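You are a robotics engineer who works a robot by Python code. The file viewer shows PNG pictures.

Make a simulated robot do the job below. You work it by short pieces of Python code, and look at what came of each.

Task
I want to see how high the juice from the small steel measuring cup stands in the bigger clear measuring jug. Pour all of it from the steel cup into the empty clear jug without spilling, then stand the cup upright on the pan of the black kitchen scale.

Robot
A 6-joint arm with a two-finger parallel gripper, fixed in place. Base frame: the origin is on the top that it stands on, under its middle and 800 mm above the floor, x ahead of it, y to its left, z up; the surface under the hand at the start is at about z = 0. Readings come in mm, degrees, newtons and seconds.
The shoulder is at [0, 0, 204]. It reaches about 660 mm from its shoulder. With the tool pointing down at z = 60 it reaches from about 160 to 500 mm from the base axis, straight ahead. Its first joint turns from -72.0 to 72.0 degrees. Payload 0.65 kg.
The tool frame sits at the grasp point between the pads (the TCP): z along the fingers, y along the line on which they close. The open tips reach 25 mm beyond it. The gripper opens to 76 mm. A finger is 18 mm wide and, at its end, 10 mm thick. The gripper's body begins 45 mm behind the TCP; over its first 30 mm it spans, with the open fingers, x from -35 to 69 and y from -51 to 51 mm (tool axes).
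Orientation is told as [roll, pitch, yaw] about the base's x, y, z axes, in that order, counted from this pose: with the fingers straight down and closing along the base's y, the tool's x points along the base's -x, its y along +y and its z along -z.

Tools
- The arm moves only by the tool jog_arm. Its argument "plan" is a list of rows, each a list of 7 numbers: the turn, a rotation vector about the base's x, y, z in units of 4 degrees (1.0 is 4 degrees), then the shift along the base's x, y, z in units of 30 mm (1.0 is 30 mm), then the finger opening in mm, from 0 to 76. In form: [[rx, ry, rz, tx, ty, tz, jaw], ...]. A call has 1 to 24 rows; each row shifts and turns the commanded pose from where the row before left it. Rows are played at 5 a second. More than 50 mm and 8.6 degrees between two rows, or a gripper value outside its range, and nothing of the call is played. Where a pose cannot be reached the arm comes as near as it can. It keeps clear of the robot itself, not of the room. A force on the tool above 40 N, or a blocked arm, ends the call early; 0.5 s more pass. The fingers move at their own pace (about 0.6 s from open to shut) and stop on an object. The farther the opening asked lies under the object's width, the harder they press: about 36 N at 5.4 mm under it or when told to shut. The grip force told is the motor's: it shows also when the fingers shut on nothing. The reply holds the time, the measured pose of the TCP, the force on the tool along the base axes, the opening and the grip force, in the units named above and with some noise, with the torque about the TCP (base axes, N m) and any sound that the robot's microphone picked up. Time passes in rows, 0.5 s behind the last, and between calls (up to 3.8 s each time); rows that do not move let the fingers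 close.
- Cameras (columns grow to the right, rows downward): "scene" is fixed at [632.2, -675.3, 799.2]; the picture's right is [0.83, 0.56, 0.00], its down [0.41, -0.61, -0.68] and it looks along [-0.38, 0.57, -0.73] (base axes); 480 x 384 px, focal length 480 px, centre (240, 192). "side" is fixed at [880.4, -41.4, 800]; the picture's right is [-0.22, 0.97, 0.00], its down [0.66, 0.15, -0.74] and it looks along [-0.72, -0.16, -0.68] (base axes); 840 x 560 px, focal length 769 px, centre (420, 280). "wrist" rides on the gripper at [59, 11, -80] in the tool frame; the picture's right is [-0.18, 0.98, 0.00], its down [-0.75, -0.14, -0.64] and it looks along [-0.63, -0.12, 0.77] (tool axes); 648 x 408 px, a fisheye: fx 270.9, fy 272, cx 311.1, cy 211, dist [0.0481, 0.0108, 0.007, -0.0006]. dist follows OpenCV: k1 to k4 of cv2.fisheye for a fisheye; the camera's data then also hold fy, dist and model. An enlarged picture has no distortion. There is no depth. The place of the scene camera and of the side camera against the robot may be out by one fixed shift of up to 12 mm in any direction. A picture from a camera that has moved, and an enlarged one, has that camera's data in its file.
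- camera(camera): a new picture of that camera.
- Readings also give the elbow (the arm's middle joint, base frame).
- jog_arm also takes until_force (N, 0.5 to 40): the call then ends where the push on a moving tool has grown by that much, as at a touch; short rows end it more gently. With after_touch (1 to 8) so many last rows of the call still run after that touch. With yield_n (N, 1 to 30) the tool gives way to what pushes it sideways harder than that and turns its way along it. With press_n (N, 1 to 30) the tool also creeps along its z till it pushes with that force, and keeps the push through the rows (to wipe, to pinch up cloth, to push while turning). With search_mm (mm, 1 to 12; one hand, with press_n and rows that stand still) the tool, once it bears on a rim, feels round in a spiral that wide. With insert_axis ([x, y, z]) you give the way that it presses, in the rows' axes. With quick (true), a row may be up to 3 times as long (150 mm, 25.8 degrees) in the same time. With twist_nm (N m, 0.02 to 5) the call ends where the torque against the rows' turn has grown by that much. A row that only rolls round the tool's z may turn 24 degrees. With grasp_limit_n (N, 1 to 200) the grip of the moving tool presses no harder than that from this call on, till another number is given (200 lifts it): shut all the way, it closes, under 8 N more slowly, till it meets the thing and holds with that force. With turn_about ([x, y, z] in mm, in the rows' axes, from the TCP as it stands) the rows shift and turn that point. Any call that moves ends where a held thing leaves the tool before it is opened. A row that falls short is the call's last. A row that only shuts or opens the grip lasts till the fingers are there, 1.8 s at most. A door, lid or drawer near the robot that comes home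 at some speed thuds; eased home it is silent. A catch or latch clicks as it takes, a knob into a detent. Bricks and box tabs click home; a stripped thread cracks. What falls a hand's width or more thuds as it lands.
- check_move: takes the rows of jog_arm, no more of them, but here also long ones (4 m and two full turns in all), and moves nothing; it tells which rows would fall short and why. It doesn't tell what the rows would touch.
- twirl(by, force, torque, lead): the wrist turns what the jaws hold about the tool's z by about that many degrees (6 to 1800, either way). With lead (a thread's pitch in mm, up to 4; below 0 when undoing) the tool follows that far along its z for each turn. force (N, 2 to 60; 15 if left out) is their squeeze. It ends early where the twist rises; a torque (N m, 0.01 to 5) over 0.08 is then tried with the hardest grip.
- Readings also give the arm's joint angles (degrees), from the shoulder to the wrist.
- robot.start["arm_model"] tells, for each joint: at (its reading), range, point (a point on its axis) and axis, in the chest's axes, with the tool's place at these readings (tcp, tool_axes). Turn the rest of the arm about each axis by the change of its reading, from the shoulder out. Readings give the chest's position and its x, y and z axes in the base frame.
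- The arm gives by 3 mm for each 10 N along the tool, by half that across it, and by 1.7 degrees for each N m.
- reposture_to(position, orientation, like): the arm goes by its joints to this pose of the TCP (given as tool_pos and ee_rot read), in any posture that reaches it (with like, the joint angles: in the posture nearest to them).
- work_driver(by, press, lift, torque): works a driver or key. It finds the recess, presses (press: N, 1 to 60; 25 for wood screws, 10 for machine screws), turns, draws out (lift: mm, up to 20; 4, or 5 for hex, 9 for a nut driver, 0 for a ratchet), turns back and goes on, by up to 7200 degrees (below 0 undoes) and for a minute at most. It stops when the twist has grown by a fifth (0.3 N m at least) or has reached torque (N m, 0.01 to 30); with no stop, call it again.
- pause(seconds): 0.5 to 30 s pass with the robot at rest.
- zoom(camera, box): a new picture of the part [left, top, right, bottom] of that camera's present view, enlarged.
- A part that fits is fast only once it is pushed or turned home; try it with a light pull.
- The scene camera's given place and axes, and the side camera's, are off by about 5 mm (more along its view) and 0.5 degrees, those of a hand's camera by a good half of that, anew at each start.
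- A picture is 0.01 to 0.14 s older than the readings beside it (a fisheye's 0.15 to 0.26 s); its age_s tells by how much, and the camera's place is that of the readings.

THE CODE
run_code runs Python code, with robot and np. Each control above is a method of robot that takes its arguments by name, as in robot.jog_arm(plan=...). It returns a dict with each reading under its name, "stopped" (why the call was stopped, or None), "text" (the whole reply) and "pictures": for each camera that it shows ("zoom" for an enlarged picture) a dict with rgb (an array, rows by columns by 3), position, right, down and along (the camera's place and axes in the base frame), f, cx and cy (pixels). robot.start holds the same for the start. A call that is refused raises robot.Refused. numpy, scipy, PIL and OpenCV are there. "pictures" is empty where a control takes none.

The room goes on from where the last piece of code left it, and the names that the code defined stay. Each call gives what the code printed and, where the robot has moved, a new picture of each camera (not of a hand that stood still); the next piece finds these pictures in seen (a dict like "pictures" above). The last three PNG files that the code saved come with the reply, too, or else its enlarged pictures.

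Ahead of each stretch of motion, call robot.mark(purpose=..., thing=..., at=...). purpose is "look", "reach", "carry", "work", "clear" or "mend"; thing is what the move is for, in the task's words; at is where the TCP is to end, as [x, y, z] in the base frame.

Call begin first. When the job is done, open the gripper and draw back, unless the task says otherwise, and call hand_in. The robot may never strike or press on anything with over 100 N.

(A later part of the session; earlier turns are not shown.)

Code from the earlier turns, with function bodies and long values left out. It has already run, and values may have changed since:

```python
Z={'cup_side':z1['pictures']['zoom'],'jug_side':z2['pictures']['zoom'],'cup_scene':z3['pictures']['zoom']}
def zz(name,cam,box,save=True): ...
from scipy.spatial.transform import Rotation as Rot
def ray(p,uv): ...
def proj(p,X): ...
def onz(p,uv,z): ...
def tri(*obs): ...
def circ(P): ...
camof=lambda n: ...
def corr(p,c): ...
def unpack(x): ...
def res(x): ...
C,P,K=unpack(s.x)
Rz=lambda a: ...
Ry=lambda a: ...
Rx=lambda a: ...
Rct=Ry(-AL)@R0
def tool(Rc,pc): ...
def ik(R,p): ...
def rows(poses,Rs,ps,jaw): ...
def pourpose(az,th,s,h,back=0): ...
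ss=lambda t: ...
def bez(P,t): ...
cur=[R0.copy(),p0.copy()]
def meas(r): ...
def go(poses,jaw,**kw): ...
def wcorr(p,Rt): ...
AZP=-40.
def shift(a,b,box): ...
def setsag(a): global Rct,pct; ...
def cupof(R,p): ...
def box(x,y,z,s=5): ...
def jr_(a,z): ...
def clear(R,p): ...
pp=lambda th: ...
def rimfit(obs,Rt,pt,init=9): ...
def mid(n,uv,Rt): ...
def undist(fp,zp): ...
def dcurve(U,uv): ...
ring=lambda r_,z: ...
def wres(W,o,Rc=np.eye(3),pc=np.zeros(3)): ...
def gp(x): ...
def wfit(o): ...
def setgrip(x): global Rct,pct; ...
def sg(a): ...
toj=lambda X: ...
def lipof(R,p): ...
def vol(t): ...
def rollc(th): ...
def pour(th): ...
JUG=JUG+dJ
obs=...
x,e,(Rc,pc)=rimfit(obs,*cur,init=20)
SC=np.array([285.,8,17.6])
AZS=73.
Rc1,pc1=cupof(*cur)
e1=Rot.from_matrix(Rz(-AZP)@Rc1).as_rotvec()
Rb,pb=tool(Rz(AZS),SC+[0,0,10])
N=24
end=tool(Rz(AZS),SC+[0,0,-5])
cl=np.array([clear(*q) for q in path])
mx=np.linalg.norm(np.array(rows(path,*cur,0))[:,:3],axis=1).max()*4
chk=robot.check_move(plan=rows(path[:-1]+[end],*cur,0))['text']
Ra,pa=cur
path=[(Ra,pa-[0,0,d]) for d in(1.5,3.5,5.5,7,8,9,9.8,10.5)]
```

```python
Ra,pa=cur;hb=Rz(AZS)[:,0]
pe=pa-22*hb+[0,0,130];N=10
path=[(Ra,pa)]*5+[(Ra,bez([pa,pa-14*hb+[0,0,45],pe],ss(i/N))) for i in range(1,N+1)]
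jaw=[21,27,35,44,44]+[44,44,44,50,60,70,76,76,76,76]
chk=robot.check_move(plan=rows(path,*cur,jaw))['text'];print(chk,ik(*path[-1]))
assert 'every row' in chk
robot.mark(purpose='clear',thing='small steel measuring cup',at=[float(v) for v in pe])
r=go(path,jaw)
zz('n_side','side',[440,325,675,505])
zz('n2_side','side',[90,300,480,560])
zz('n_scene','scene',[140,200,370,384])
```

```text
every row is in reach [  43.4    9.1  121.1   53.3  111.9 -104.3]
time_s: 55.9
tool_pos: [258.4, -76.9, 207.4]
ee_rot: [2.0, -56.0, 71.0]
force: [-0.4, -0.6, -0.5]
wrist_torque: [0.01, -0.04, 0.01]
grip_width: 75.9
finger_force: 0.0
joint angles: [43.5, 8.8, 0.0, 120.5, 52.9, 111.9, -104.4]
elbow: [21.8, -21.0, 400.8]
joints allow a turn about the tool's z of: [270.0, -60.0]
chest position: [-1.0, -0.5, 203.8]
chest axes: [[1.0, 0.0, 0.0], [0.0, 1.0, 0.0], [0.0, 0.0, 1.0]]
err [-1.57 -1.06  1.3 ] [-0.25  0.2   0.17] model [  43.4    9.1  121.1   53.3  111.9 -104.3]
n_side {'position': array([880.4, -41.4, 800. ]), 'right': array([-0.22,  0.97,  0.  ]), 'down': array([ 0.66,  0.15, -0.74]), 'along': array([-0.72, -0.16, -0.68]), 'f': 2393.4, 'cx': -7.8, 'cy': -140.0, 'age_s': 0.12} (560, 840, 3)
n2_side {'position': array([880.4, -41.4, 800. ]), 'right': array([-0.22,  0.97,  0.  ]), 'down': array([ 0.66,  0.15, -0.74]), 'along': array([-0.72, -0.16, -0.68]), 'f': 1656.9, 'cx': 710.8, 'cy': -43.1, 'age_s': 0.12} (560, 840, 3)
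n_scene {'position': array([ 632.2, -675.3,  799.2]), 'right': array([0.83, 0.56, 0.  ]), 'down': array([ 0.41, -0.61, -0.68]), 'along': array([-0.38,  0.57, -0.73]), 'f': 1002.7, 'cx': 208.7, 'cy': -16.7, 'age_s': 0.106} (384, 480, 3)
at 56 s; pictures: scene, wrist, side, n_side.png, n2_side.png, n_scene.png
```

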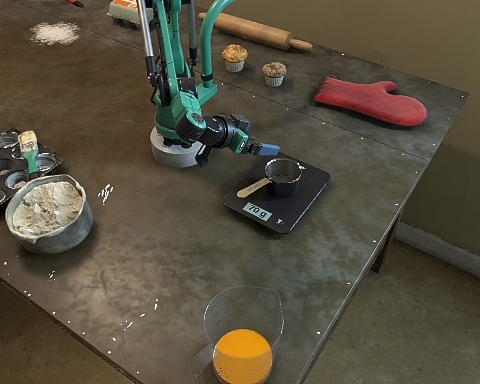

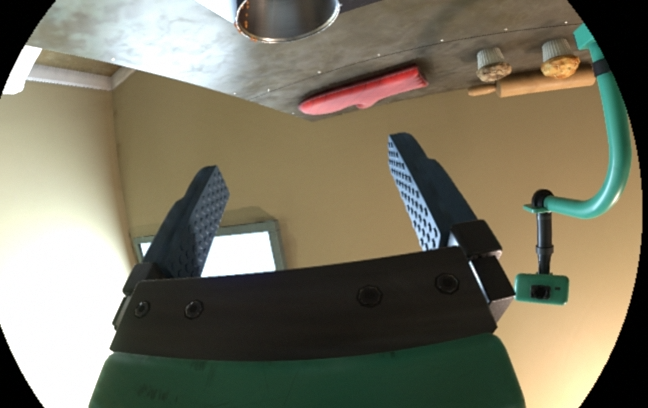

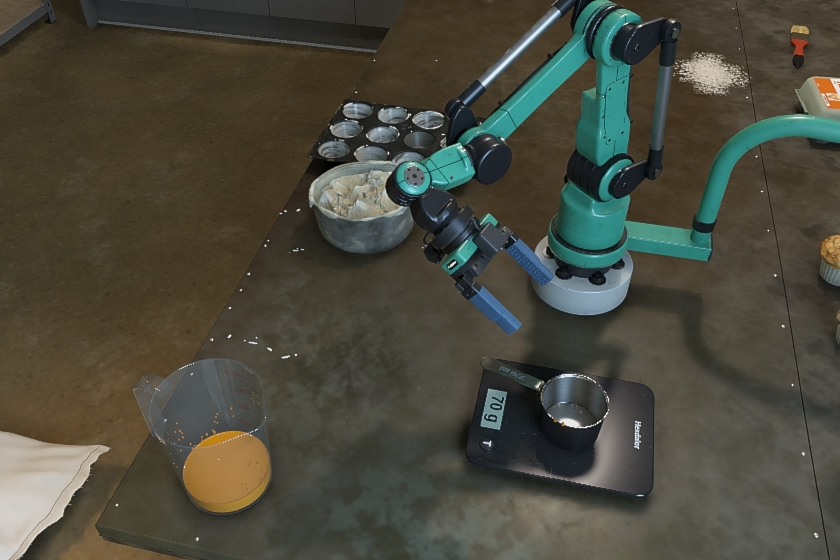

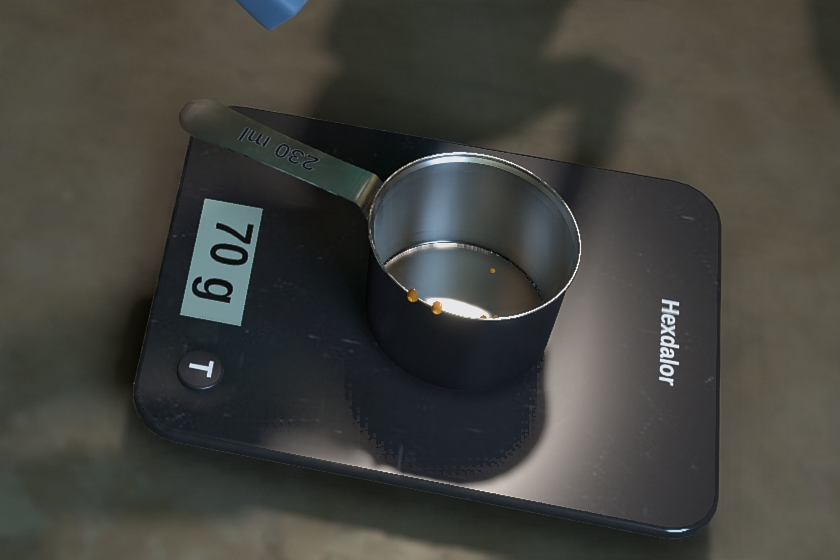

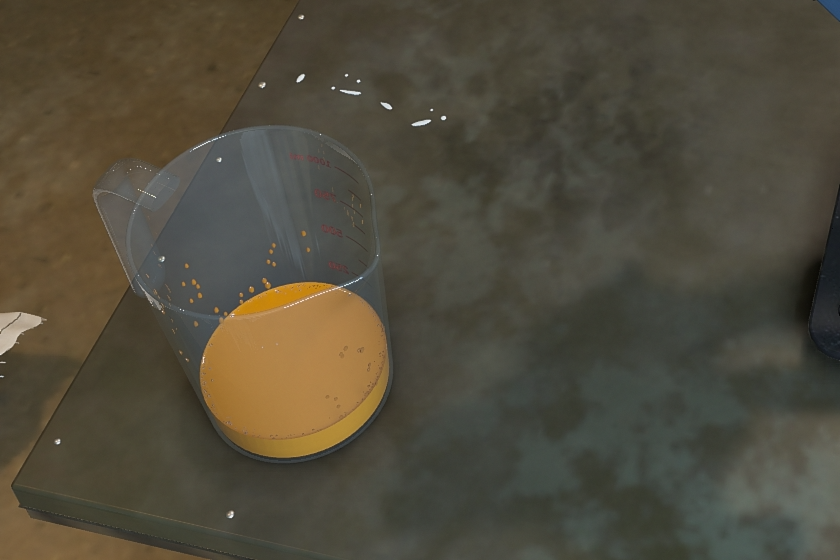

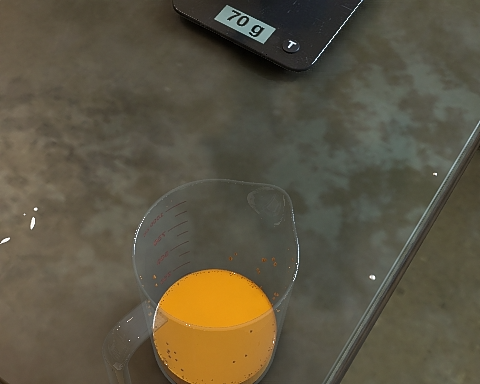

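```python
q=corr(Z['j_side'],C['side']);L=[(355,405),(375,350),(420,308),(500,283),(560,295),(600,335),(611,385),(580,450),(520,487),(460,497),(400,481),(365,447)]
for z in(18,21,24,27):print(z,circ([onz(q,uv,z) for uv in L]),JUG[:2])
```

```text
18 (array([ 434.5, -377.2]), np.float64(49.8), np.float64(0.63)) [ 437.75 -375.7 ]
21 (array([ 436.2, -375.9]), np.float64(49.6), np.float64(0.63)) [ 437.75 -375.7 ]
24 (array([ 437.9, -374.5]), np.float64(49.4), np.float64(0.62)) [ 437.75 -375.7 ]
27 (array([ 439.7, -373.2]), np.float64(49.2), np.float64(0.62)) [ 437.75 -375.7 ]
at 56 s; pictures: none, as the robot has not moved
```

Request:
hand_in()

```text
Handed in.
```

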